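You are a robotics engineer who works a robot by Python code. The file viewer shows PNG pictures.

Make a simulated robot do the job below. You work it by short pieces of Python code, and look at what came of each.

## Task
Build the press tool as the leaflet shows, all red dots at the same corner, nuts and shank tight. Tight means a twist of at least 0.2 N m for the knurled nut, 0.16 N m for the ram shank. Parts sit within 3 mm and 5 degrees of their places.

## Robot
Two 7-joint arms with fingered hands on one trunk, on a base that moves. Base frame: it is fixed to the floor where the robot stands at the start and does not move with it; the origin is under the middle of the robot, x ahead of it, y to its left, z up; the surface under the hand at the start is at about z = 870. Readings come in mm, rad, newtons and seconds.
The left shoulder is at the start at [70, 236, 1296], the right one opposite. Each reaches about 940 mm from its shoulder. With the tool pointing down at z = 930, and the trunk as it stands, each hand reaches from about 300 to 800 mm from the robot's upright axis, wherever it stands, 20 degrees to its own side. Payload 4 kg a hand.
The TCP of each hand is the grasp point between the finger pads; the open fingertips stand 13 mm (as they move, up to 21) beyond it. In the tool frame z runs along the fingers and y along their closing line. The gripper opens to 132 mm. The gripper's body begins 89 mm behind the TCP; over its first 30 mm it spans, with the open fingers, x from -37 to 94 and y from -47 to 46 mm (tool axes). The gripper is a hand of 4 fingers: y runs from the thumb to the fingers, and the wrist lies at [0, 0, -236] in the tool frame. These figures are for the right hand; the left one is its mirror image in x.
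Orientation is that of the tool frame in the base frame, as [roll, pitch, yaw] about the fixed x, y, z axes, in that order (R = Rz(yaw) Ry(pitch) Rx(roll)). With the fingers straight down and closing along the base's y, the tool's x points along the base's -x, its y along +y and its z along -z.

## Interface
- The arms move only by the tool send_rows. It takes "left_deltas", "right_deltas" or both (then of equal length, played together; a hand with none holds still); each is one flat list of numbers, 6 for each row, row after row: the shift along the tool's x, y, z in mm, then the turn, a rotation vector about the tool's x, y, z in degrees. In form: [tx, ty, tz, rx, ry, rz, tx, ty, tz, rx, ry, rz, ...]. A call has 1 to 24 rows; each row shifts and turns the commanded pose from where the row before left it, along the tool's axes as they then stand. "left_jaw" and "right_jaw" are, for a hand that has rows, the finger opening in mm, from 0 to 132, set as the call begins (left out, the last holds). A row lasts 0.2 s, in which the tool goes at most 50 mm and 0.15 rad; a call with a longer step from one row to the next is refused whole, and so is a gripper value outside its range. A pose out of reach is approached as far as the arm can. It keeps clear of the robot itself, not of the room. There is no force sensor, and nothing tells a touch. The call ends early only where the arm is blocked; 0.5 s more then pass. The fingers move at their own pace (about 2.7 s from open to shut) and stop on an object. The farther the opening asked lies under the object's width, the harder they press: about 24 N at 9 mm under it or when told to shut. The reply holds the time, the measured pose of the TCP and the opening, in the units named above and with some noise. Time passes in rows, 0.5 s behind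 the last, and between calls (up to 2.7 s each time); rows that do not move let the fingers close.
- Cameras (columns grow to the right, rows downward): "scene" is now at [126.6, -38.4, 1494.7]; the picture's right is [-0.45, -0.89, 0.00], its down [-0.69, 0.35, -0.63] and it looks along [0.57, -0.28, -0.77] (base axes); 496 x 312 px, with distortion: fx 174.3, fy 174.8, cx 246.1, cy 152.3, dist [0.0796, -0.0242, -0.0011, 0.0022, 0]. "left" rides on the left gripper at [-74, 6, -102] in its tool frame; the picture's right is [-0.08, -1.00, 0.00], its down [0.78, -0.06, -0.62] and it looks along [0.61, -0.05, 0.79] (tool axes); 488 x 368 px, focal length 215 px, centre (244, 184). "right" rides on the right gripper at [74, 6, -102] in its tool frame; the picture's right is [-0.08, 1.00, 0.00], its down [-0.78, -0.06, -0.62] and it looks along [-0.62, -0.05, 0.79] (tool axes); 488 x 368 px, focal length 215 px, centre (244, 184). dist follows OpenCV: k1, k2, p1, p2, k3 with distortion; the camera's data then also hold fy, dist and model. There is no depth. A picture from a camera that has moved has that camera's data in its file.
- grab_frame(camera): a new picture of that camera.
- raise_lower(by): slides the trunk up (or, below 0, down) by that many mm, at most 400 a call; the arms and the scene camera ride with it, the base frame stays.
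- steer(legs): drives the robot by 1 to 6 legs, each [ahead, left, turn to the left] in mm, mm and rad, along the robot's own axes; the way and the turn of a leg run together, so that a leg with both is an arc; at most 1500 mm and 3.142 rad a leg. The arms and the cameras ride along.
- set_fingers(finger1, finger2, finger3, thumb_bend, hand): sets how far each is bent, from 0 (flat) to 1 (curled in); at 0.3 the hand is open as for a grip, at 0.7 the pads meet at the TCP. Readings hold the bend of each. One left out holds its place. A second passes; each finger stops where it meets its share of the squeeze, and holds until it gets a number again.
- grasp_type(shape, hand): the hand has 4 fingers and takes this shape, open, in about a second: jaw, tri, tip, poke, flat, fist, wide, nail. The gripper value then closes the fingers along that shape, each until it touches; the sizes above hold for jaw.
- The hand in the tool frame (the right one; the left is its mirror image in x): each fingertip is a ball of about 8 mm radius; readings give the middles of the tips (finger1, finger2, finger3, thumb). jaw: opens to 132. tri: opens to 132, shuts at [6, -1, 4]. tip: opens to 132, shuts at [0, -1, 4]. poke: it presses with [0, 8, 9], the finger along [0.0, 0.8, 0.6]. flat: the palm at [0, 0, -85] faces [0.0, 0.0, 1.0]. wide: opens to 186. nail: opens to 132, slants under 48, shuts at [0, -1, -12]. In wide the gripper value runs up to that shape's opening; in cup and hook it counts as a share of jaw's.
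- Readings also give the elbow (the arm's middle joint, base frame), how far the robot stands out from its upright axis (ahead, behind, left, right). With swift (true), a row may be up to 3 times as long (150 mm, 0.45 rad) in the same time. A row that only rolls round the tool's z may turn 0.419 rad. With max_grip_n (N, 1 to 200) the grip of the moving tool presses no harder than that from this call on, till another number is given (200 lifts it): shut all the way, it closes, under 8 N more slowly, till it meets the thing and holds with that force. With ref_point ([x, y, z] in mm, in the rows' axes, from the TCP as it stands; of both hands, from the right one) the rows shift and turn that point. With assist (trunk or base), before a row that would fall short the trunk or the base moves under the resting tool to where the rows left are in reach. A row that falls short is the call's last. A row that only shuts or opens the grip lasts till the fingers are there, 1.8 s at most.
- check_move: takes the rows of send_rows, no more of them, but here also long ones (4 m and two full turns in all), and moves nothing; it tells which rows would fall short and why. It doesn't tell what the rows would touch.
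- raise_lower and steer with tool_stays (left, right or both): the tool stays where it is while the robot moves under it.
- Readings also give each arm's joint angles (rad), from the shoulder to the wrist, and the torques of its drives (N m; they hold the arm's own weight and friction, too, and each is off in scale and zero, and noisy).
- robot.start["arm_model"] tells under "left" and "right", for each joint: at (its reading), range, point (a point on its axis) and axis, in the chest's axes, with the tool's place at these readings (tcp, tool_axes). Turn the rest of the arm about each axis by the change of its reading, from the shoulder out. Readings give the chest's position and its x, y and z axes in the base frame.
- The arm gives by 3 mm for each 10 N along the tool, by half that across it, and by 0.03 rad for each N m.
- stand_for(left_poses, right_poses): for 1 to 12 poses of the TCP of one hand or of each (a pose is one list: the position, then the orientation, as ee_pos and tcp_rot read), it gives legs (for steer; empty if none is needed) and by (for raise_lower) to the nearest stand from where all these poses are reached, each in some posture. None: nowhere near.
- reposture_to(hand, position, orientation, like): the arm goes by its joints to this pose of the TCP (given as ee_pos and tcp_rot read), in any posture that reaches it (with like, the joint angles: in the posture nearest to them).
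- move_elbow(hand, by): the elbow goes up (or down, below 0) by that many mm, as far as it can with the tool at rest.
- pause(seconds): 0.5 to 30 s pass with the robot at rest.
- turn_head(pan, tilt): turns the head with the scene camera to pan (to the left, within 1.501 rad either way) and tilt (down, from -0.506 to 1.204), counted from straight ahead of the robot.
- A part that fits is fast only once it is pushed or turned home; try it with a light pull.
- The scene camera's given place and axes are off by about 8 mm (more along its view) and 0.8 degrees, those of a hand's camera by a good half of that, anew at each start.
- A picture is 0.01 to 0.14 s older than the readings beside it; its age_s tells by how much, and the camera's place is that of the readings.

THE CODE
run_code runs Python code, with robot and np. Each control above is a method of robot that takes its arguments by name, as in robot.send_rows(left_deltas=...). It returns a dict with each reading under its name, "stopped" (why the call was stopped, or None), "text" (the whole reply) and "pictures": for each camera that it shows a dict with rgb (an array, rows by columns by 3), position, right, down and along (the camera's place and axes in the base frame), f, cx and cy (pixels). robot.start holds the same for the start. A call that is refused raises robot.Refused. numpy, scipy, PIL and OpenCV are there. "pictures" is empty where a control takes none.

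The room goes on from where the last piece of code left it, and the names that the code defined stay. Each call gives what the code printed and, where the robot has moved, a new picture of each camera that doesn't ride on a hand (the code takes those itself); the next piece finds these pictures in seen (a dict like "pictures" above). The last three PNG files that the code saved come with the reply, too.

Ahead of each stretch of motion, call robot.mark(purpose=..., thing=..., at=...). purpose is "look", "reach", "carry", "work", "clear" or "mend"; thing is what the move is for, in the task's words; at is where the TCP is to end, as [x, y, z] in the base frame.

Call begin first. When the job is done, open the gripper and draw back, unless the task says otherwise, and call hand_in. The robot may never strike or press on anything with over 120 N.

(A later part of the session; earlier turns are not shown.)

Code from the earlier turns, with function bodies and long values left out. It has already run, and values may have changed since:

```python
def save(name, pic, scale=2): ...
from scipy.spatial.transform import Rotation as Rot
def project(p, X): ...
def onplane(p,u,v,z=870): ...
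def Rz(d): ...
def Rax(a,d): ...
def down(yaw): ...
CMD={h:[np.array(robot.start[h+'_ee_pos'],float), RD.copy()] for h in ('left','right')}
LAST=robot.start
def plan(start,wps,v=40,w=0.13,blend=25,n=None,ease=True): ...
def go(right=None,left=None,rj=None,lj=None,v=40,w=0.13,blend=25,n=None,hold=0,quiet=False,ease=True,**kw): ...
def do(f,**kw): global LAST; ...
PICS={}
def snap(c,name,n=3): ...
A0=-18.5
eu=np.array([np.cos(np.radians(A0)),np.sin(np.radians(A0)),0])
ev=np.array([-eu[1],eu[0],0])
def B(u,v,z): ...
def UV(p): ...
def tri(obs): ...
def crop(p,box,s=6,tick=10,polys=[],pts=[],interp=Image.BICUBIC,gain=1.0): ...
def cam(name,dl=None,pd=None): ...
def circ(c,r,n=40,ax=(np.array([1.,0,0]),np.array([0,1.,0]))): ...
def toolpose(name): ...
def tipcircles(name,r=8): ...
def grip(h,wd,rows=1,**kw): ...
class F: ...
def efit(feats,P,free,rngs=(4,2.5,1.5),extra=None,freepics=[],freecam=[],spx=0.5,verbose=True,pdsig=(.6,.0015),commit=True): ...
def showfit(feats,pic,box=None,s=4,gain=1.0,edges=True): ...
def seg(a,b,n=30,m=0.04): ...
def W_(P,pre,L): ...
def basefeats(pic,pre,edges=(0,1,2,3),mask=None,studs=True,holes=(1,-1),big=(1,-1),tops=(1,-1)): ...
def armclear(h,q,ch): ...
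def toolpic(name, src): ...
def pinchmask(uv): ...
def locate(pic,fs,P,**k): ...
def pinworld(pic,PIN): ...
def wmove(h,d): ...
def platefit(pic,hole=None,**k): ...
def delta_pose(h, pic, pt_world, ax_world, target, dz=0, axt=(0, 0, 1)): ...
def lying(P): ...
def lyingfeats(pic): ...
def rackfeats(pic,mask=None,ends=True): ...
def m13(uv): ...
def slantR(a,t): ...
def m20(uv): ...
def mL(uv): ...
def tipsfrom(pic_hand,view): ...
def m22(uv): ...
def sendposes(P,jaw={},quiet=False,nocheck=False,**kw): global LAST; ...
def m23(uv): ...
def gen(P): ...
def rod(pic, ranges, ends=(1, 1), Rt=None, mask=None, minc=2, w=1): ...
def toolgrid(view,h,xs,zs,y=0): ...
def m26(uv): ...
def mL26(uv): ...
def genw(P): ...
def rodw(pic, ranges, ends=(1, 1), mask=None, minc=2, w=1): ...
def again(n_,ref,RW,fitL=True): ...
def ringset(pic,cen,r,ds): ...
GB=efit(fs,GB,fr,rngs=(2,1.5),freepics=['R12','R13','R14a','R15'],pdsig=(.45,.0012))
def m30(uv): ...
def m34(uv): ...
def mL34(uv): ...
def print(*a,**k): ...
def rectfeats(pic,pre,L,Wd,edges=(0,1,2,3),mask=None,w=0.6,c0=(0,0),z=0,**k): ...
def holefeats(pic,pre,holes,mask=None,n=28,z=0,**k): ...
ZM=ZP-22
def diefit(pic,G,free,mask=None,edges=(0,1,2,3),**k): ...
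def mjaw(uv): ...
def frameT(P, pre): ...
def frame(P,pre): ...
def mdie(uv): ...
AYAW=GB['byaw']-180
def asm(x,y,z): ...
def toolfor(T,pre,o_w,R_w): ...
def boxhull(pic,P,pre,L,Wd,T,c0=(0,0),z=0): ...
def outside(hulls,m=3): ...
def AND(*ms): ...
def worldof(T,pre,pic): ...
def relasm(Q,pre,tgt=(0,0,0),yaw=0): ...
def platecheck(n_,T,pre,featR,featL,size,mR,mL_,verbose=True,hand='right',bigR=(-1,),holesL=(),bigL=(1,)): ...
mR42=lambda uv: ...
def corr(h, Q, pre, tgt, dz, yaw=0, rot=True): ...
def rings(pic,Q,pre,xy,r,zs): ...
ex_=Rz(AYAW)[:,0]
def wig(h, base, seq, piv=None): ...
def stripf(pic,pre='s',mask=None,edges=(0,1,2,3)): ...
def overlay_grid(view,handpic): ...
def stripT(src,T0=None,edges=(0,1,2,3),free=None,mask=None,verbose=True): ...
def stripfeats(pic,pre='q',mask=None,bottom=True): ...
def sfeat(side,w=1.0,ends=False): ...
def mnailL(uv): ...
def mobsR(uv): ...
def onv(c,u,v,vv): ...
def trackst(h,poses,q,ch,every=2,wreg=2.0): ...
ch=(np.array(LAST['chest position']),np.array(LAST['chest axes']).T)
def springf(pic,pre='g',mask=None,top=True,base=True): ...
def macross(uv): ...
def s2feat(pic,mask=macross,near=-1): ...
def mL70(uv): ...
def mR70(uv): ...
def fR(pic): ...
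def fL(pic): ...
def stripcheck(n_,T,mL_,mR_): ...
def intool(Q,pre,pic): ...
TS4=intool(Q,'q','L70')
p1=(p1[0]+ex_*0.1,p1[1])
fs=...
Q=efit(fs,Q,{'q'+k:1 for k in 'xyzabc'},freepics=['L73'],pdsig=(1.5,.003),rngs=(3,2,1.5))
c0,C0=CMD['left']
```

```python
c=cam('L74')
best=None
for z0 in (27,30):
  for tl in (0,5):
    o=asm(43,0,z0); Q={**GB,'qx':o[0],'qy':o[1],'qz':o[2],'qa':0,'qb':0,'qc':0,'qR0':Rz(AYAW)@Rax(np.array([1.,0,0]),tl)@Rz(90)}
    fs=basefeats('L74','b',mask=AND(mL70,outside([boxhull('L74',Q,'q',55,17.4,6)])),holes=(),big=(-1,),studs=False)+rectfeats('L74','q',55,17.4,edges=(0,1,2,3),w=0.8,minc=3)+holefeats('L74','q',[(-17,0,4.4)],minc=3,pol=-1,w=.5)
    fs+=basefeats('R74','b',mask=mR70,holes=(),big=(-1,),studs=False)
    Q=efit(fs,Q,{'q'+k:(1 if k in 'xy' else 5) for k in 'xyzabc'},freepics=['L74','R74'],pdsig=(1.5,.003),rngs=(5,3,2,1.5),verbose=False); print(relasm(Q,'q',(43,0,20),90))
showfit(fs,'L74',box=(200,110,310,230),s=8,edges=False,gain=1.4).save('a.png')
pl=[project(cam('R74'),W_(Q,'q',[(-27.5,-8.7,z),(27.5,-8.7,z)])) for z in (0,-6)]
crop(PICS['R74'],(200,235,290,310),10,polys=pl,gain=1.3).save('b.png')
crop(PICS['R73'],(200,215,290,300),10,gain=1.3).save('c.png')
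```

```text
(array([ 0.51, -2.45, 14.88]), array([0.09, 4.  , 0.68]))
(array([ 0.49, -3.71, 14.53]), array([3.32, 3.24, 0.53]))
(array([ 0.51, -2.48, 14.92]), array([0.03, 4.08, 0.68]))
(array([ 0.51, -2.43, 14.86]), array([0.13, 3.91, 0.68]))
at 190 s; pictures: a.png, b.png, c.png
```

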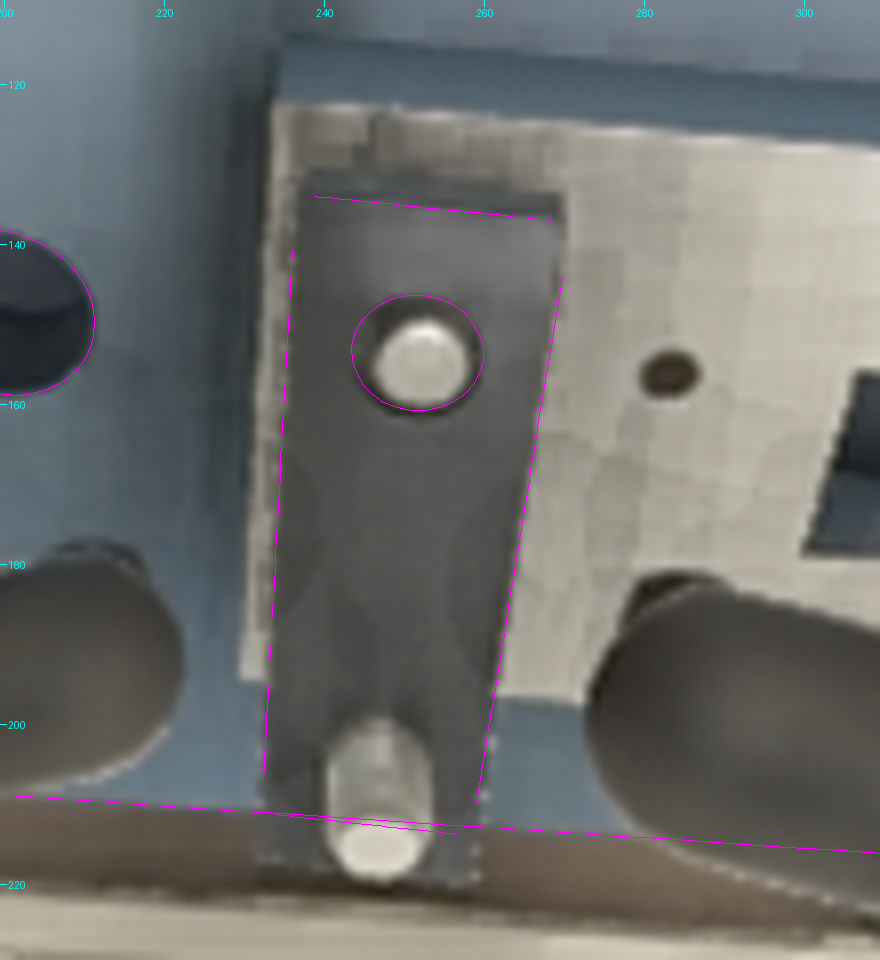

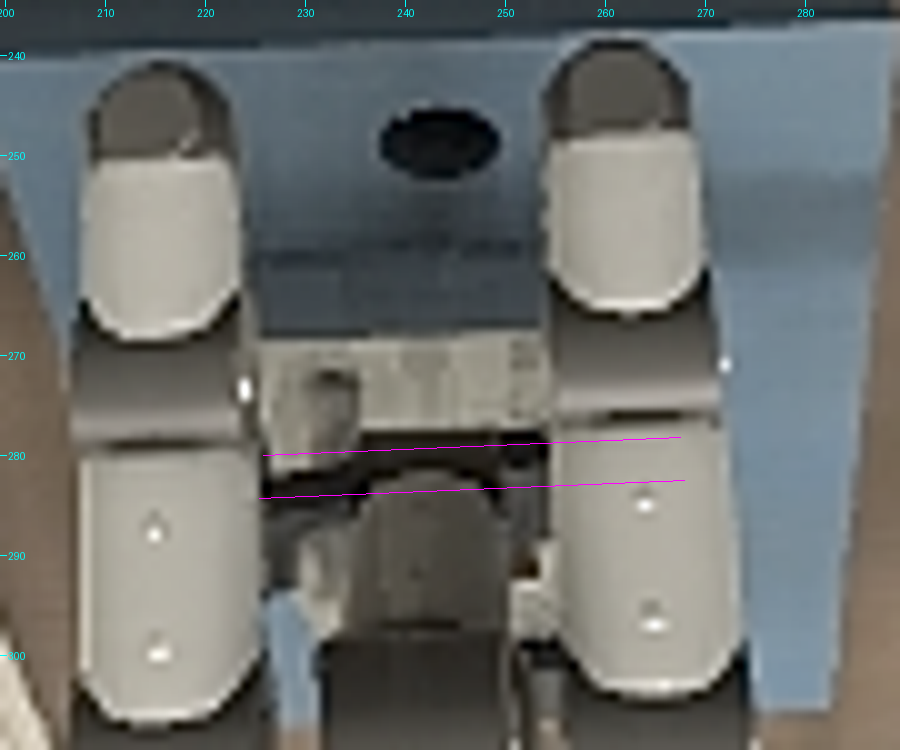

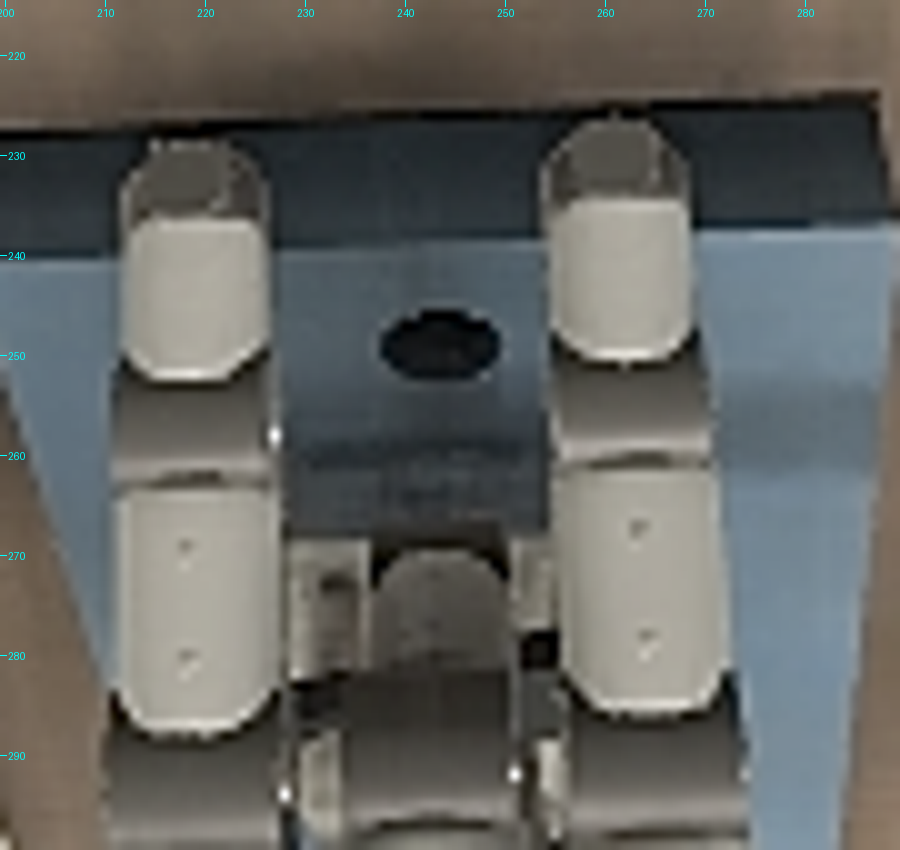

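```python
robot.mark(purpose='work',thing='second strip',at=[float(x) for x in asm(43,27.5,27)])
c0,C0=CMD['left']; P,R=toolpose('L74'); a0=Rz(AYAW).T@(P-asm(0,0,0)); print(a0)
def at_(x,y,z): return (c0+Rz(AYAW)@(np.array([x,y,z])-a0),C0)
sendposes({'left':plan(CMD['left'],[at_(42,10,40),at_(42,27.5,40)],v=12,blend=5)},quiet=True)
sendposes({'left':[at_(42,27.5,z) for z in (40,39,37,34,31,28,26)]},{'left':4},max_grip_n=5)
snap('left','L75'); snap('right','R75')
crop(PICS['L75'],(140,50,420,240),4,gain=1.3).save('a.png'); crop(PICS['R75'],(180,215,290,310),9,gain=1.3).save('b.png')
```

```text
[44.75  0.62 34.64]
left t=193.6 pos [ 534.1 -210.6  930.2] err [-1.2  2.3  1.3] roterr [-0.28  0.3  -0.14] w 4.2 q [ 1.44  0.92 -1.97  2.   -1.13 -0.29  1.83] tau [14.51, 1.94, 7.43, 2.07, 0.23, -0.08, 0.12]
at 194 s; pictures: scene, a.png, b.png
```

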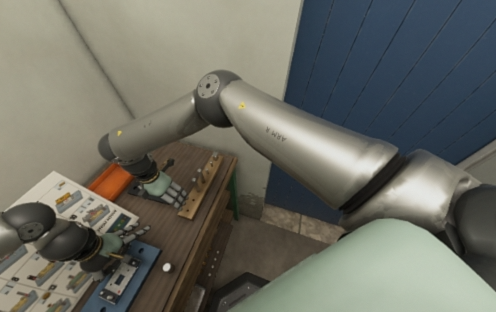

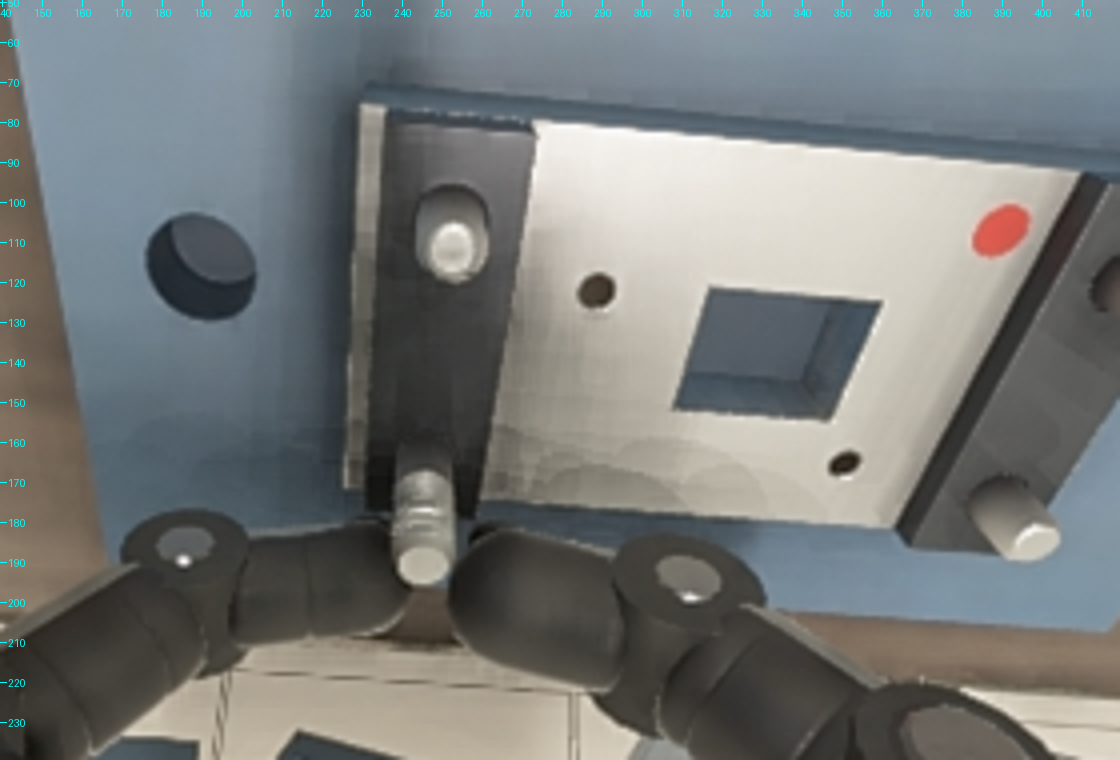

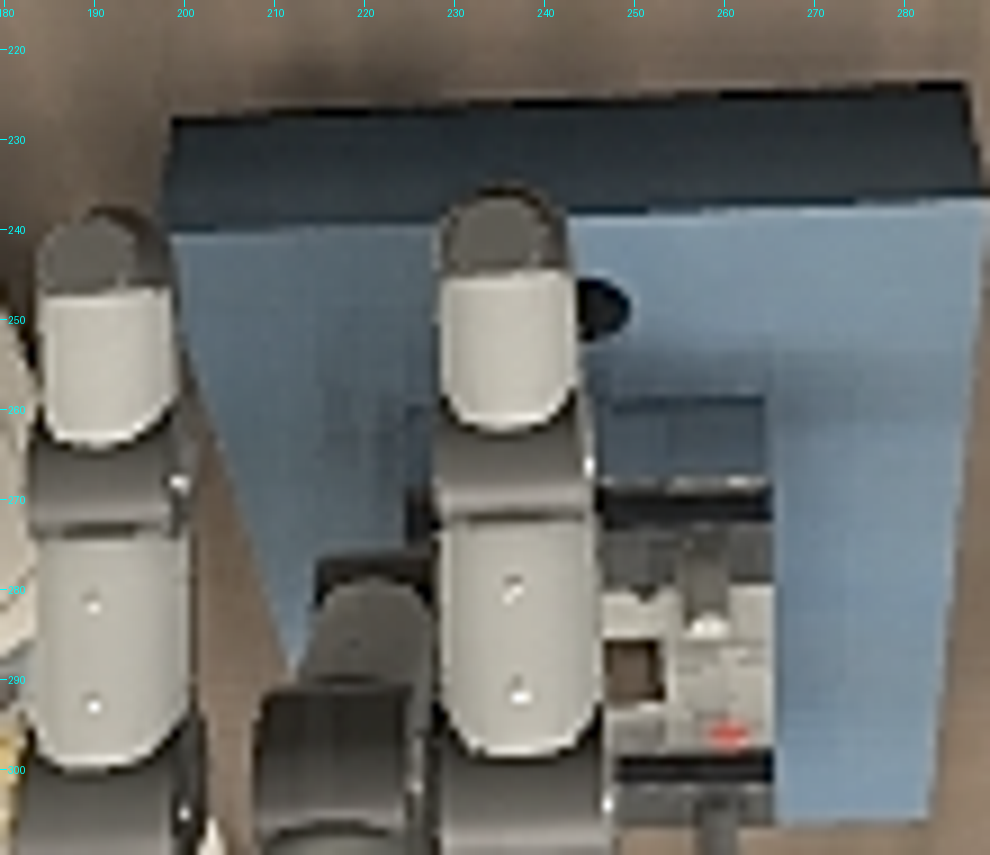

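```python
c=cam('L70a')
hs=[onplane(c,p[0]/2-.25,p[1]/2-.25,ZM+10) for p in ((190,46),(279,56),(314,261),(246,256))]
print([UV(h).round(1) for h in hs], np.linalg.norm(hs[0]-hs[3]),np.linalg.norm(hs[0]-hs[1]))
m=np.mean(hs,0); d=hs[3]+hs[2]-hs[0]-hs[1]
GY={'yx':m[0],'yy':m[1],'yz':ZM+10,'yyaw':np.degrees(np.arctan2(d[1],d[0])),'yL':110,'yW':56,'yr':4.33,'yT':-10}
H4Y=[(sx*43,sy*17,'yr') for sx in(1,-1) for sy in(1,-1)]
fs=rectfeats('L70a','y','yL','yW')+holefeats('L70a','y',H4Y,pol=-1)
fs+=rectfeats('L66','y','yL','yW',edges=(0,1,2))+holefeats('L66','y',H4Y[:2],pol=-1)
fs+=[F('L66',lambda P,c:W_(P,'y',seg((-20,-P['yW']/2,P['yT']),(53,-P['yW']/2,P['yT']),36,0)),w=.6),F('L70a',lambda P,c:W_(P,'y',seg((-50,P['yW']/2,P['yT']),(50,P['yW']/2,P['yT']),36,0)),w=.6)]
GY=efit(fs,GY,{'yx':3,'yy':3,'yz':2,'yyaw':3,'yL':3,'yW':3,'yr':.5,'yT':3},freepics=['L66','L70a'])
print(UV([GY['yx'],GY['yy'],GY['yz']]),GY['yyaw']-A0,GY['yz']-ZM)
o,Rr=frame(GY,'y'); c=cam('L70a')
for n,p in (('dot',(194,92)),('ph1',(288,117)),('ph2',(256,217)),('r1',(229,125)),('r2',(275,128)),('r3',(286,187)),('r4',(242,184))): print(n,(Rr.T@(onplane(c,p[0]/2-.25,p[1]/2-.25,GY['yz'])-o)).round(1))
showfit(fs,'L70a',s=6).save('a.png'); showfit(fs,'L66',box=(360,0,488,170),s=6).save('b.png')
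```

```text
[array([748.9, 290.6, 891.8]), array([744.8, 324.2, 891.8]), array([829.7, 335.1, 891.8]), array([834.4, 301.2, 891.8])] 86.14540820086529 33.85828822435021
yx=847.67(0.49) yy=45.21(0.50) yz=891.81(0.56) yyaw=-11.16(0.10) yL=110.15(0.18) yW=56.38(0.17) yr=4.11(0.04) yT=-9.07(0.24)
  L66 [ 0.26  0.47 -0.14] [-0.01 -0.   -0.01]
  L70a [-0.25 -0.44  0.13] [-0.04  0.03 -0.02]
  med|r| {'L66': 0.08, 'L70a': 0.12}
[789.52 311.85 891.81] 7.344590231373635 10.059811913811473
dot [-27.8 -20.1   0. ]
ph1 [-22.   16.6   0. ]
ph2 [22.2 -7.1  0. ]
r1 [-16.8  -9.1   0. ]
r2 [-17.4  10.3   0. ]
r3 [ 6.8 10.1  0. ]
r4 [ 7.3 -9.9  0. ]
at 194 s; pictures: a.png, b.png
```

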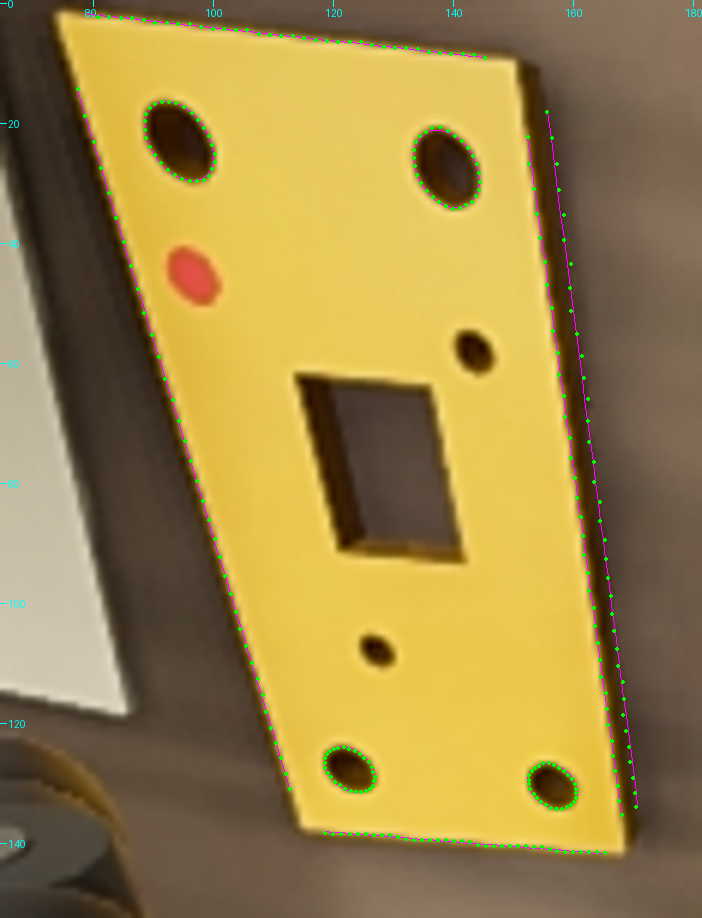

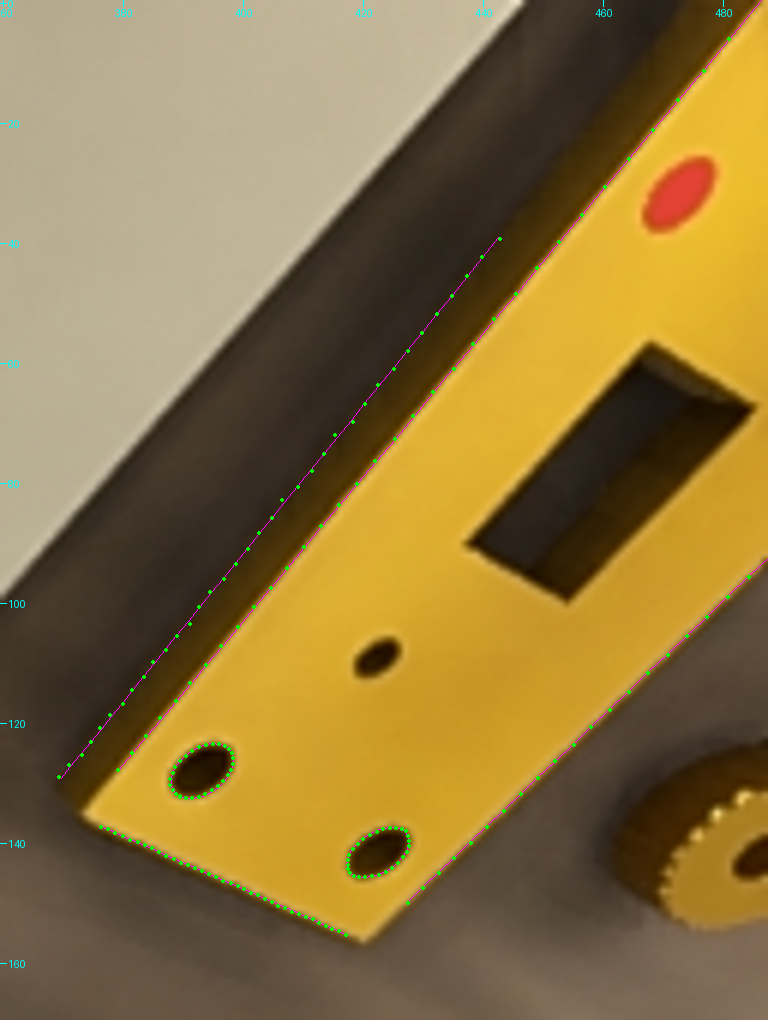

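```python
X,res=tri([(cam('L66'),355.3,104.2),(cam('L70a'),86.3,118.7),(cam('L65'),320.7,247.3)]); print('foot corner',UV(X),res)
print('foot edge',UV(onplane(cam('L70a'),121/2,0,X[2])),UV(onplane(cam('L66'),447,0,X[2])))
def nutf(pic,pre='n',mask=None):
    C=lambda P,z:np.array([P[pre+'x'],P[pre+'y'],P[pre+'z']+z])
    return [F(pic,lambda P,c:circ(C(P,0),P['nR'],60),mask,minc=4),F(pic,lambda P,c:circ(C(P,0),P['nr'],28),mask,minc=4,pol=-1)]
p0=onplane(cam('L70a'),202.5,115.5,ZM+12); N3={'nx':p0[0],'ny':p0[1],'nz':ZM+12,'nR':14,'nr':4.3}
fs=nutf('L70a'); N3=efit(fs,N3,{'nx':3,'ny':3,'nR':2,'nr':1}); print(UV([N3['nx'],N3['ny'],0]))
p0=onplane(cam('L66'),209.8,131.8,ZM+12); N4={'nx':p0[0],'ny':p0[1],'nz':ZM+12,'nR':14,'nr':4.3}
X,res=tri([(cam('L66'),209.8,131.8),(cam('L67'),302.3,232.8),(cam('L68'),309,254),(cam('L65'),307.8,290.3)]); print('far nut top',UV(X),res)
fs4=nutf('L66'); N4=efit(fs4,N4,{'nx':3,'ny':3,'nR':2,'nr':1}); print(UV([N4['nx'],N4['ny'],0]))
p0=onplane(cam('L70a'),249,84,ZM+58); SP1={'gx':p0[0],'gy':p0[1],'gz':ZM,'gR':13.4,'gH':60.}
fg=springf('L70a'); SP1=efit(fg,SP1,{'gx':5,'gy':5,'gR':1,'gH':2},rngs=(6,4,3,2)); print(UV([SP1['gx'],SP1['gy'],0]))
showfit(fs+fg,'L70a',s=7).save('a.png')
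```

```text
foot corner [836.08 261.16 884.61] [array([0., 0.]), array([-0.1,  0.1]), array([-0. , -0.1])]
foot edge [740.42 263.   884.61] [760.12 261.84 884.61]
nx=881.91(0.08) ny=104.55(0.09) nR=12.64(0.07) nr=4.06(0.12)
  med|r| {'L70a': 0.08}
[803.16 378.98   0.  ]
far nut top [913.29 165.26 896.02] [array([0.1, 1. ]), array([ 1.7, -0.7]), array([-1.5, -0.8]), array([-0.1,  0.3])]
nx=918.97(0.08) ny=-133.27(0.08) nR=12.76(0.06) nr=4.14(0.10)
  med|r| {'L66': 0.12}
[913.77 165.21   0.  ]
gx=849.00(0.24) gy=152.59(0.09) gR=13.16(0.18) gH=57.26(1.36)
  med|r| {'L70a': 0.15}
[756.71 414.09   0.  ]
at 194 s; pictures: a.png
```

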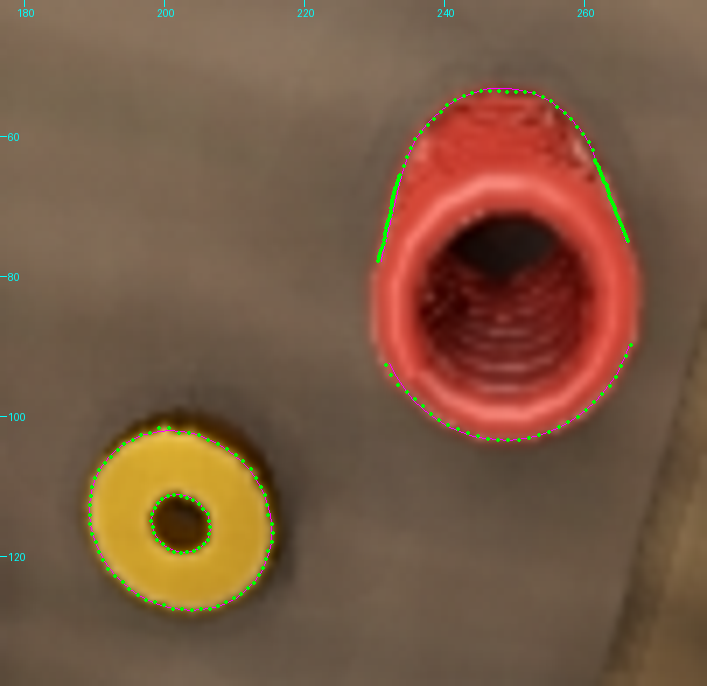

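```python
def UVn(X):
    X=np.atleast_2d(X); return np.stack([X@eu,X@ev,X[:,2]],1)
print(UVn(B(1,2,3)))
def sdbox(p,lo,hi):
    d=np.maximum(np.array(lo)-p,p-np.array(hi)); return np.linalg.norm(np.maximum(d,0),axis=1)+np.minimum(d.max(1),0)
def sdcyl(p,u,v,r,z1,z0=870):
    d=np.stack([np.hypot(p[:,0]-u,p[:,1]-v)-r,np.maximum(p[:,2]-z1,z0-p[:,2])],1); return np.linalg.norm(np.maximum(d,0),axis=1)+np.minimum(d.max(1),0)
lt=np.array([152.,265.]); LL=np.linalg.norm(lt); lt/=LL
def sdleaf(p):
    a=(p[:,0]-645)*lt[0]+(p[:,2]-882)*lt[1]; b=(p[:,0]-645)*lt[1]-(p[:,2]-882)*lt[0]
    return sdbox(np.stack([a,p[:,1],b],1),(0,-161,0),(LL,262,4))
def sdwedge(p):
    b=(p[:,0]-645)*lt[1]-(p[:,2]-882)*lt[0]; back=(p[:,0]-821+(p[:,2]-882)*0.26)/np.hypot(1,.26)
    d=np.stack([back,-b,p[:,1]-184,-80-p[:,1],p[:,2]-1095],1); return np.linalg.norm(np.maximum(d,0),axis=1)+np.minimum(d.max(1),0)
OBS={'leaf':sdleaf,'wedge':sdwedge,'backwall':lambda p:988-p[:,0],'rwall':lambda p:p[:,1]+589,
 'spring1':lambda p:sdcyl(p,756.7,414,13.4,942),'spring2':lambda p:sdcyl(p,877.3,39,13.4,942),
 'nut3':lambda p:sdcyl(p,803.2,379,12.8,896),'nut4':lambda p:sdcyl(p,913.5,165.2,12.8,896),'nut1':lambda p:sdcyl(p,459,229,12.8,896),'nut2':lambda p:sdcyl(p,459,293,12.8,896),
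 'base':lambda p:sdbox(p,(487,-88,870),(607,112,904)),'stack':lambda p:sdbox(p,(519,-43,870),(575,67,934)),
 'studL':lambda p:sdcyl(p,530,55,4,947),'studR':lambda p:sdcyl(p,564,-31,4,947),'shank':lambda p:sdcyl(p,428,-53,13,924),
 'pil1':lambda p:sdcyl(p,466.5,-323.5,8,1001),'pil2':lambda p:sdcyl(p,466.5,-368.5,8,1001),'rack':lambda p:sdbox(p,(436,-530,870),(497,-208,910)),
 'punches':lambda p:sdbox(p,(455,-518,870),(478,-405,946)),'green':lambda p:sdcyl(p,553,380,6,912),'holder':lambda p:sdbox(p,(565,-294,870),(759,-230,925))}
def handpts(h,shape,w):
    pts=[]
    def line(a,b,r,n=5):
        for s_ in np.linspace(0,1,n): pts.append(list(np.array(a)*(1-s_)+np.array(b)*s_)+[r])
    hw=w/2
    def fing(x,tip,dip,pip):
        line((x,30,-88),(x,*pip),11); line((x,*pip),(x,*dip),10.5); line((x,*dip),(x,*tip),8.5,3)
    if shape=='nail' and w<56:
        fing(0,(hw+8,-11),(hw+32,-16),(hw+45,-48)); tt,ti,tm=(-hw-9,-12),(-hw-36,-19),(-min(hw+58,76),-50)
    else:
        for x in ((-23,0,23) if shape=='jaw' else (0,)): fing(x,(hw+8,5),(min(hw+26,73),-12),(min(hw+40,66),-45))
        tt,ti,tm=(-hw-9,4),(-min(hw+25,74),-18),(-min(hw+45,72),-52)
    if shape in('nail','tip'):
        for x in(-23,23): fing(x,(103,-12),(86,-29),(62,-55)); line((x,103,-12),(x,82,1),8.5,3)
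    line((0,-35,-90),(0,*tm),14); line((0,*tm),(0,*ti),12); line((0,*ti),(0,*tt),9.5,3)
    for z in(-100,-125):
        for x in(-25,0,25):
            for y in(-32,0,32): pts.append([x,y,z,15])
    line((-42,0,-113),(-42,0,-125),15,2); line((40,6,-115),(78,6,-108),17,4)
    line((0,0,-150),(0,0,-236),42,5)
    P=np.array(pts,float)
    if h=='left': P[:,0]*=-1
    return P
def clearance(h,poses,shape,w,extra=[],skip=(),top=4):
    Hp=handpts(h,shape,w)
    if len(extra): Hp=np.vstack([Hp,np.array(extra,float)])
    res={}
    for i,(p,R) in enumerate(poses):
        X=UVn(p+Hp[:,:3]@R.T)
        for n,f in OBS.items():
            if n in skip: continue
            d=f(X)-Hp[:,3]; j=d.argmin()
            if n not in res or d[j]<res[n][0]: res[n]=(d[j],i,Hp[j,:3].round().astype(int).tolist())
    for n,v in sorted(res.items(),key=lambda t:t[1][0])[:top]: print('   clr %s %.0f at row %d part %s'%(n,*v))
yc=np.array([GY['yx'],GY['yy'],ZM]); Ry=down(GY['yyaw']+180)
c0,C0=CMD['left']
wp=[(c0+[0,0,45],C0),(B(570,200,995),C0),(B(660,385,990),down(A0+183)),(B(798,372,975),Ry),(yc+[0,0,62]+ev*6+eu*2,Ry),(yc+[0,0,40],Ry)]
P2=plan(CMD['left'],wp,45,0.13,45); print(len(P2)); clearance('left',P2[2:]+[(yc+[0,0,14],Ry)],'jaw',68,top=6)
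q2=trackst('left',P2+[(yc+[0,0,14],Ry)],np.array(LAST['left_joint angles']),ch,every=4)
```

```text
[[1. 2. 3.]]
17
   clr nut3 5 at row 15 part [0, -51, -7]
   clr leaf 8 at row 15 part [0, 0, -236]
   clr spring1 12 at row 15 part [0, -72, -52]
   clr studR 26 at row 0 part [0, 42, 5]
   clr studL 31 at row 1 part [-23, 42, 5]
   clr stack 32 at row 0 part [-23, 42, 5]
0 [575. -32. 949.] err 0.0 [ 1.47  0.92 -1.96  2.01 -1.18 -0.26  1.86] m 0.29 elbow [ 659.  210. 1374.] clr 182
4 [572. 121. 988.] err 0.0 [ 1.54  1.45 -1.99  2.33 -1.25 -0.32  1.63] m 0.18 elbow [ 605.  383. 1395.] clr 186
8 [613. 288. 993.] err 0.0 [ 1.52  1.99 -1.93  2.2  -1.23 -0.22  0.98] m 0.24 elbow [ 465.  507. 1404.] clr 147
12 [738. 378. 982.] err 0.0 [ 1.52  1.87 -1.91  1.63 -1.18 -0.01  0.64] m 0.28 elbow [ 501.  487. 1403.] clr 90
16 [790. 312. 922.] err 0.0 [ 1.44  1.57 -2.04  1.43 -0.97  0.08  0.81] m 0.49 elbow [ 578.  419. 1391.] clr 11
17 [790. 312. 896.] err 0.0 [ 1.38  1.52 -2.08  1.39 -0.87  0.1   0.83] m 0.49 elbow [ 588.  406. 1386.] clr 13
at 194 s; pictures: none, as the robot has not moved
```

```python
robot.mark(purpose='reach',thing='stripper plate',at=[float(x) for x in yc+[0,0,14]])
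go(left=[(c0+[0,0,48]+ev*4,C0)],v=25,max_grip_n=200)
do(robot.grasp_type,shape='jaw',hand='left')
Ry=down(GY['yyaw']+180); Ry=Ry@Rax(np.array([1.,0,0]),-1.5)
print('wrist leans',(Ry@[0,0,-236])@ev,'thumb tip dz',(Ry@[0,-37,0])[2])
OFFL=np.array([-0.8,2.2,0.8])
wp=[(B(570,200,995),C0),(B(660,385,990),down(A0+183)),(B(798,372,975),Ry),(yc+[0,0,62]+ev*6+eu*2-OFFL,Ry),(yc+[0,0,38]-OFFL,Ry)]
go(left=wp,v=45,blend=45,lj=67)
snap('left','L76'); save('a.png',PICS['L76'])
ch=(np.array(LAST['chest position']),np.array(LAST['chest axes']).T)
print('elbow',UV(LAST['left_elbow']),'clr',armclear('left',np.array(LAST['left_joint angles']),ch),LAST['left_fingertips'],LAST['left_gripper_width'])
```

```text
left t=194.6 pos [ 536.6 -206.   978.9] err [0.1 3.1 2. ] roterr [-0.39  0.34 -0.14] w 4.2 q [ 1.52  0.97 -1.94  2.09 -1.22 -0.23  1.88] tau [13.85, 0.39, 7.72, 1.49, 0.14, 0.05, 0.09]
wrist leans 6.127072854678096 thumb tip dz -0.9685470873913067
left t=199.2 pos [847.6  44.9 919.2] err [-0.9  1.9  0.2] roterr [-0.06  0.42  0.04] w 66.3 q [ 1.42  1.57 -2.05  1.42 -0.93  0.12  0.79] tau [6.1, 3.78, 7.88, -0.75, 0.12, -0.04, -0.02]
elbow [ 575.41  414.5  1391.3 ] clr 19.90001850597354 [[-22.9, 41.2, 4.8], [0.7, 41.2, 4.4], [23.1, 41.6, 5.0], [0.0, -43.8, 3.4]] 66.3
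at 199 s; pictures: scene, a.png
```

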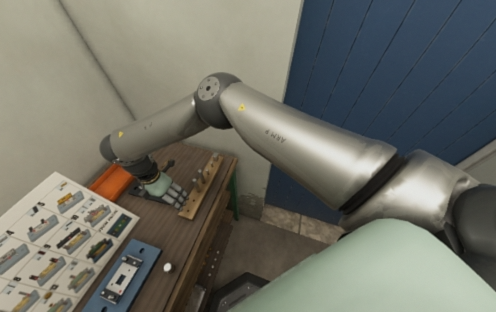

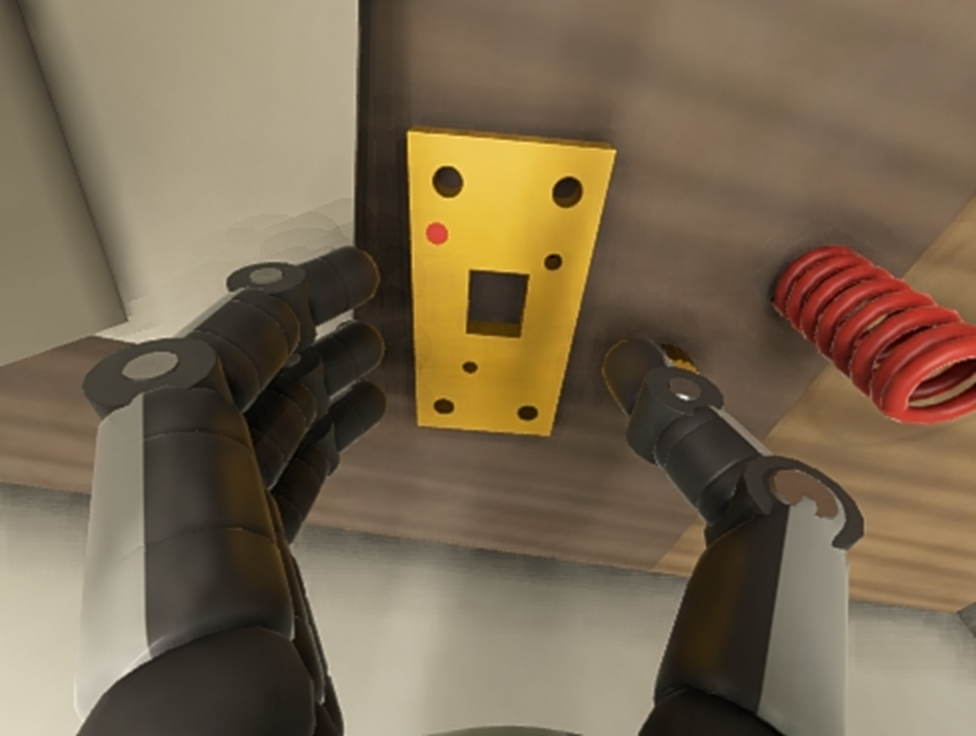

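```python
def yfeat(pic,pre='y',mask=None,edges=(0,1,2,3),holes=None):
    return rectfeats(pic,pre,110.1,56.3,edges=edges,mask=mask)+holefeats(pic,pre,holes or [(sx*43,sy*17,4.15) for sx in(1,-1) for sy in(1,-1)],mask,pol=-1)
fs=yfeat('L76'); GY2=efit(fs,GY,{'yx':3,'yy':3,'yz':(ZM+10,1),'yyaw':3}); P,R=toolpose('L76'); o,Rr=frame(GY2,'y'); st=R.T@(o-P); print('plate in tool',st,R.T@Rr[:,0],'tool z',P[2]-ZM)
dz=(P[2]-ZM)-(GY2['yz']-ZM-10)*0.7-13.6
c0,C0=CMD['left']
d=o-(P+R@[0,-1,0]); d[2]=-dz
dyaw=np.degrees(np.arctan2(np.cross(R[:,0],Rr[:,0])[2],R[:,0]@Rr[:,0])); print(d,dyaw)
go(left=[(c0+d*[1,1,0.5],Rz(dyaw)@C0),(c0+d,Rz(dyaw)@C0)],v=9,blend=5,lj=63)
print(LAST['left_fingertips'])
grip('left',0,rows=3,max_grip_n=200) if False else sendposes({'left':[tuple(CMD['left'])]*3},{'left':44},max_grip_n=200)
snap('left','L77'); print(LAST['left_fingertips'],LAST['left_gripper_width'])
P,R=toolpose('L77'); print('tool z',P[2]-ZM)
crop(PICS['L77'],(110,40,390,290),4,gain=1.3,polys=tipcircles('L77')).save('a.png')
```

```text
yx=847.46(0.06) yy=44.61(0.05) yz=891.25(0.13) yyaw=-11.07(0.06)
  med|r| {'L76': 0.15}
plate in tool [-0.31 -0.59 27.1 ] [ 1.   -0.   -0.01] tool z 36.59580758368543
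[ -0.76  -1.08 -23.35] 0.15156600616519803
left t=200.3 pos [847.7  45.8 897.4] err [-0.   3.9  1.8] roterr [ 0.01  0.47 -0.34] w 63.6 q [ 1.37  1.52 -2.08  1.38 -0.84  0.14  0.82] tau [5.99, 3.82, 6.46, -0.62, 0.18, 0.0, 0.05]
[[-23.1, 40.5, 5.2], [0.7, 40.4, 4.7], [23.9, 39.8, 4.8], [0.4, -41.3, 2.9]]
left t=202.2 pos [848.1  43.6 897.4] err [0.4 1.7 1.8] roterr [-0.1   0.49 -0.34] w 50.7 q [ 1.36  1.52 -2.08  1.38 -0.84  0.14  0.82] tau [6.42, 5.4, 6.42, -1.87, -0.02, -0.05, 0.04]
[[-23.4, 33.1, 4.8], [0.5, 32.9, 5.5], [22.2, 33.4, 5.3], [-0.2, -34.8, 3.2]] 50.7
tool z 13.65969689631629
at 202 s; pictures: scene, a.png
```

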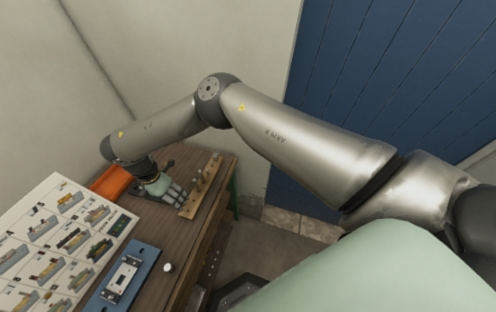

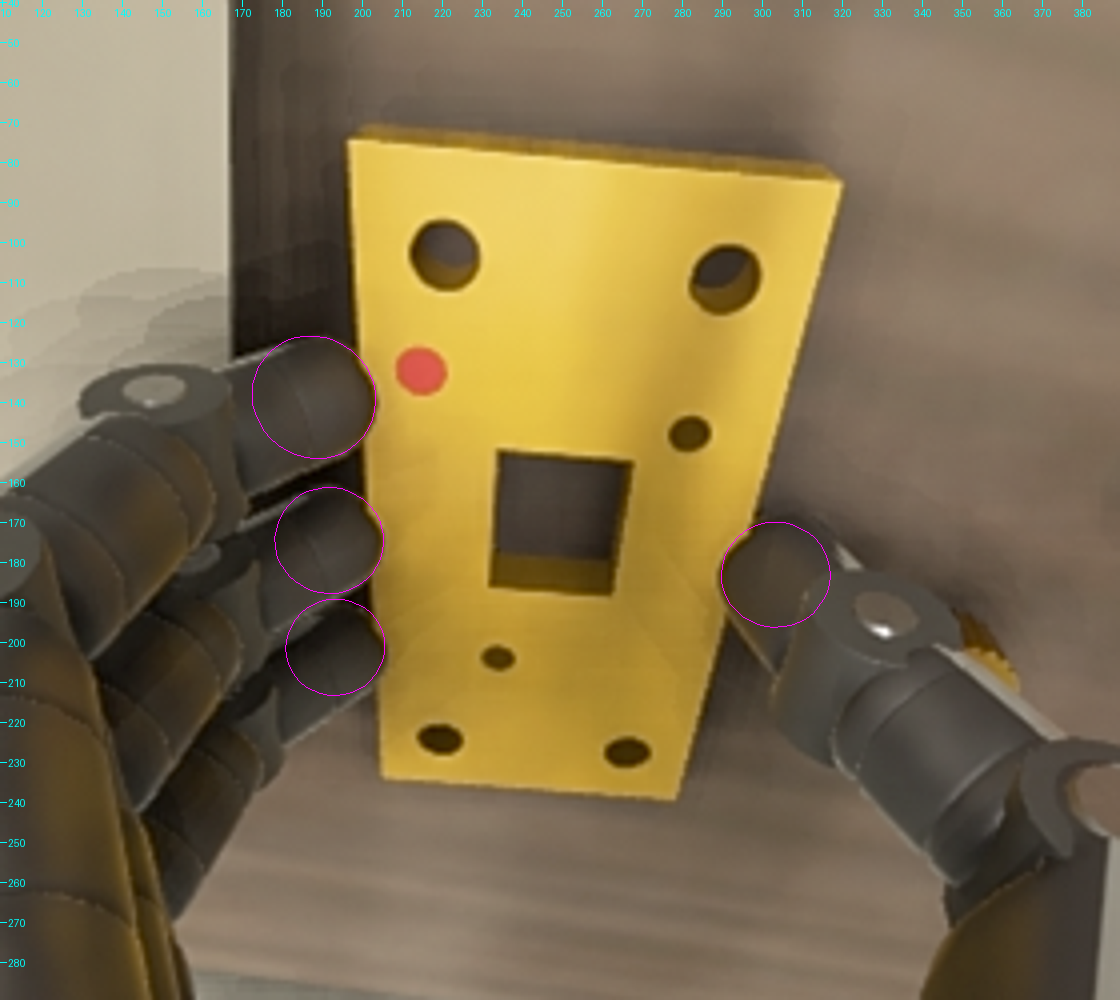

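```python
robot.mark(purpose='carry',thing='stripper plate',at=[float(x) for x in asm(0,0,34)])
def mjawL(uv):
    u,v=uv.T; return ~((u<210)&(v>118)&(v<218))&~((u>285)&(v>165)&(v<205))
t=toolpic('tL77','L77'); fs=yfeat(t,mask=mjawL)
TY0=efit(fs,{'yx':0,'yy':-1,'yz':3.7,'ya':0,'yb':0,'yc':0,'yR0':np.diag([1.,-1,-1])},{'yx':3,'yy':3,'yz':3,'ya':4,'yb':4,'yc':3})
sendposes({'left':[wmove('left',(0,0,z)) for z in (5,14,25)]})
snap('left','L78'); print(LAST['left_fingertips'],LAST['left_gripper_width'])
t=toolpic('tL78','L78'); fs=yfeat(t,mask=mjawL)
TY=efit(fs,TY0,{'yx':3,'yy':3,'yz':3,'ya':4,'yb':4,'yc':3})
showfit(fs,t,s=5).save('a.png')
```

```text
yx=-0.35(0.08) yy=-1.13(0.05) yz=4.21(0.16) ya=1.46(0.25) yb=0.36(0.14) yc=-0.18(0.06)
  med|r| {'tL77': 0.16}
left t=204.1 pos [846.6  43.8 920.9] err [-1.1  1.9  0.3] roterr [-0.1   0.49 -0.34] w 42.4 q [ 1.41  1.57 -2.03  1.42 -0.94  0.11  0.79] tau [5.63, 3.99, 6.79, -1.17, 0.09, 0.03, 0.05]
[[-23.9, 29.1, 5.3], [-0.6, 29.4, 5.4], [22.6, 28.4, 5.2], [0.0, -30.6, 3.9]] 42.4
yx=1.83(0.23) yy=-1.42(0.41) yz=6.12(0.50) ya=3.69(2.56) yb=5.23(0.44) yc=-0.68(0.69)
  med|r| {'tL78': 0.26}
at 204 s; pictures: scene, a.png
```

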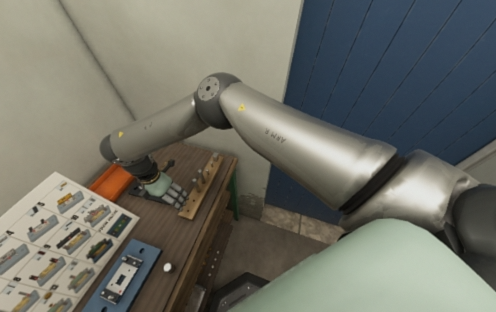

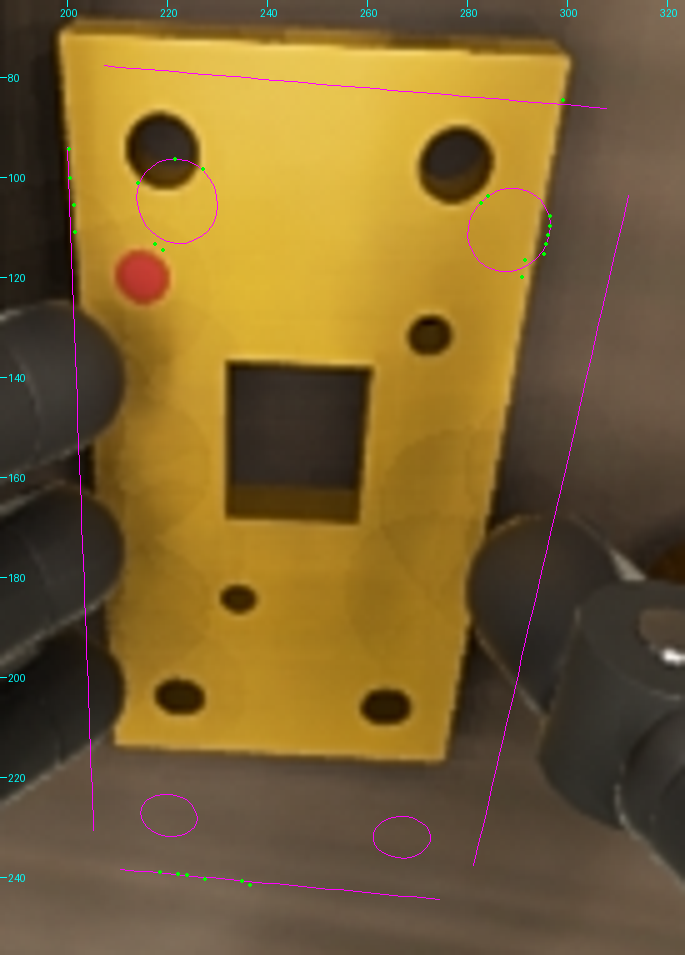

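```python
robot.mark(purpose='mend',thing='stripper plate',at=[float(x) for x in yc+[0,0,0]])
fs=yfeat('L78',mask=mjawL); GY3=efit(fs,GY2,{'yx':3,'yy':3,'yz':(ZM+10,1),'yyaw':3},rngs=(6,4,2,1.5)); P,R=toolpose('L78'); o,Rr=frame(GY3,'y'); print('plate in tool',R.T@(o-P),R.T@Rr[:,0],'tool z',P[2]-ZM)
Rn=down(GY3['yyaw']+180)
clearance('left',[(o*[1,1,0]+[0,0,ZM+z],Rn) for z in (38,15,0)],'nail',58,top=5)
do(robot.grasp_type,shape='nail',hand='left')
c0,C0=CMD['left']
dR=Rn@R.T; dR=Rot.from_rotvec(Rot.from_matrix(dR).as_rotvec()).as_matrix()
d=o-(P+Rn@[0,-0.7,0]); d[2]=-((P[2]-ZM)-(GY3['yz']-ZM-10)*0.7-19)
go(left=[(c0+d,dR@C0)],lj=58.5,n=8)
snap('left','L79'); print(LAST['left_fingertips'],LAST['left_gripper_width'])
fs=yfeat('L79',mask=mjawL); GY3=efit(fs,GY3,{'yx':3,'yy':3,'yz':(ZM+10,1),'yyaw':3},rngs=(4,2,1.5)); P,R=toolpose('L79'); o,Rr=frame(GY3,'y'); print('plate in tool',R.T@(o-P),R.T@Rr,'tool z',P[2]-ZM)
crop(PICS['L79'],(110,40,390,290),4,gain=1.3,polys=tipcircles('L79')).save('a.png')
```

```text
yx=849.82(0.16) yy=44.43(0.09) yz=890.14(0.24) yyaw=-13.28(0.11)
  med|r| {'L78': 0.39}
plate in tool [ 2.04 -3.14 29.99] [ 1.    0.04 -0.  ] tool z 38.47125698560387
   clr nut3 -3 at row 2 part [0, -54, -18]
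   clr leaf 8 at row 0 part [0, 0, -214]
   clr spring1 14 at row 2 part [0, -72, -52]
   clr wedge 15 at row 0 part [-23, 103, -12]
   clr nut4 79 at row 2 part [23, 103, -12]
left t=207.1 pos [849.1  46.3 901.8] err [-0.7  3.2  1.8] roterr [-0.31  0.14  0.02] w 59.7 q [ 1.36  1.52 -2.05  1.39 -0.88  0.1   0.79] tau [6.57, 5.35, 7.14, -0.77, 0.18, -0.08, 0.1]
[[-23.2, 98.9, -9.0], [0.1, 32.3, -3.9], [23.0, 100.9, -11.0], [0.7, -36.8, -3.2]] 59.7
yx=849.84(0.15) yy=45.26(0.09) yz=891.21(0.19) yyaw=-13.43(0.11)
  med|r| {'L79': 0.3}
plate in tool [-0.17  0.12  9.58] [[ 1.    0.01  0.  ]
 [ 0.   -1.    0.  ]
 [ 0.   -0.   -1.  ]] tool z 19.030805084727945
at 207 s; pictures: scene, a.png
```

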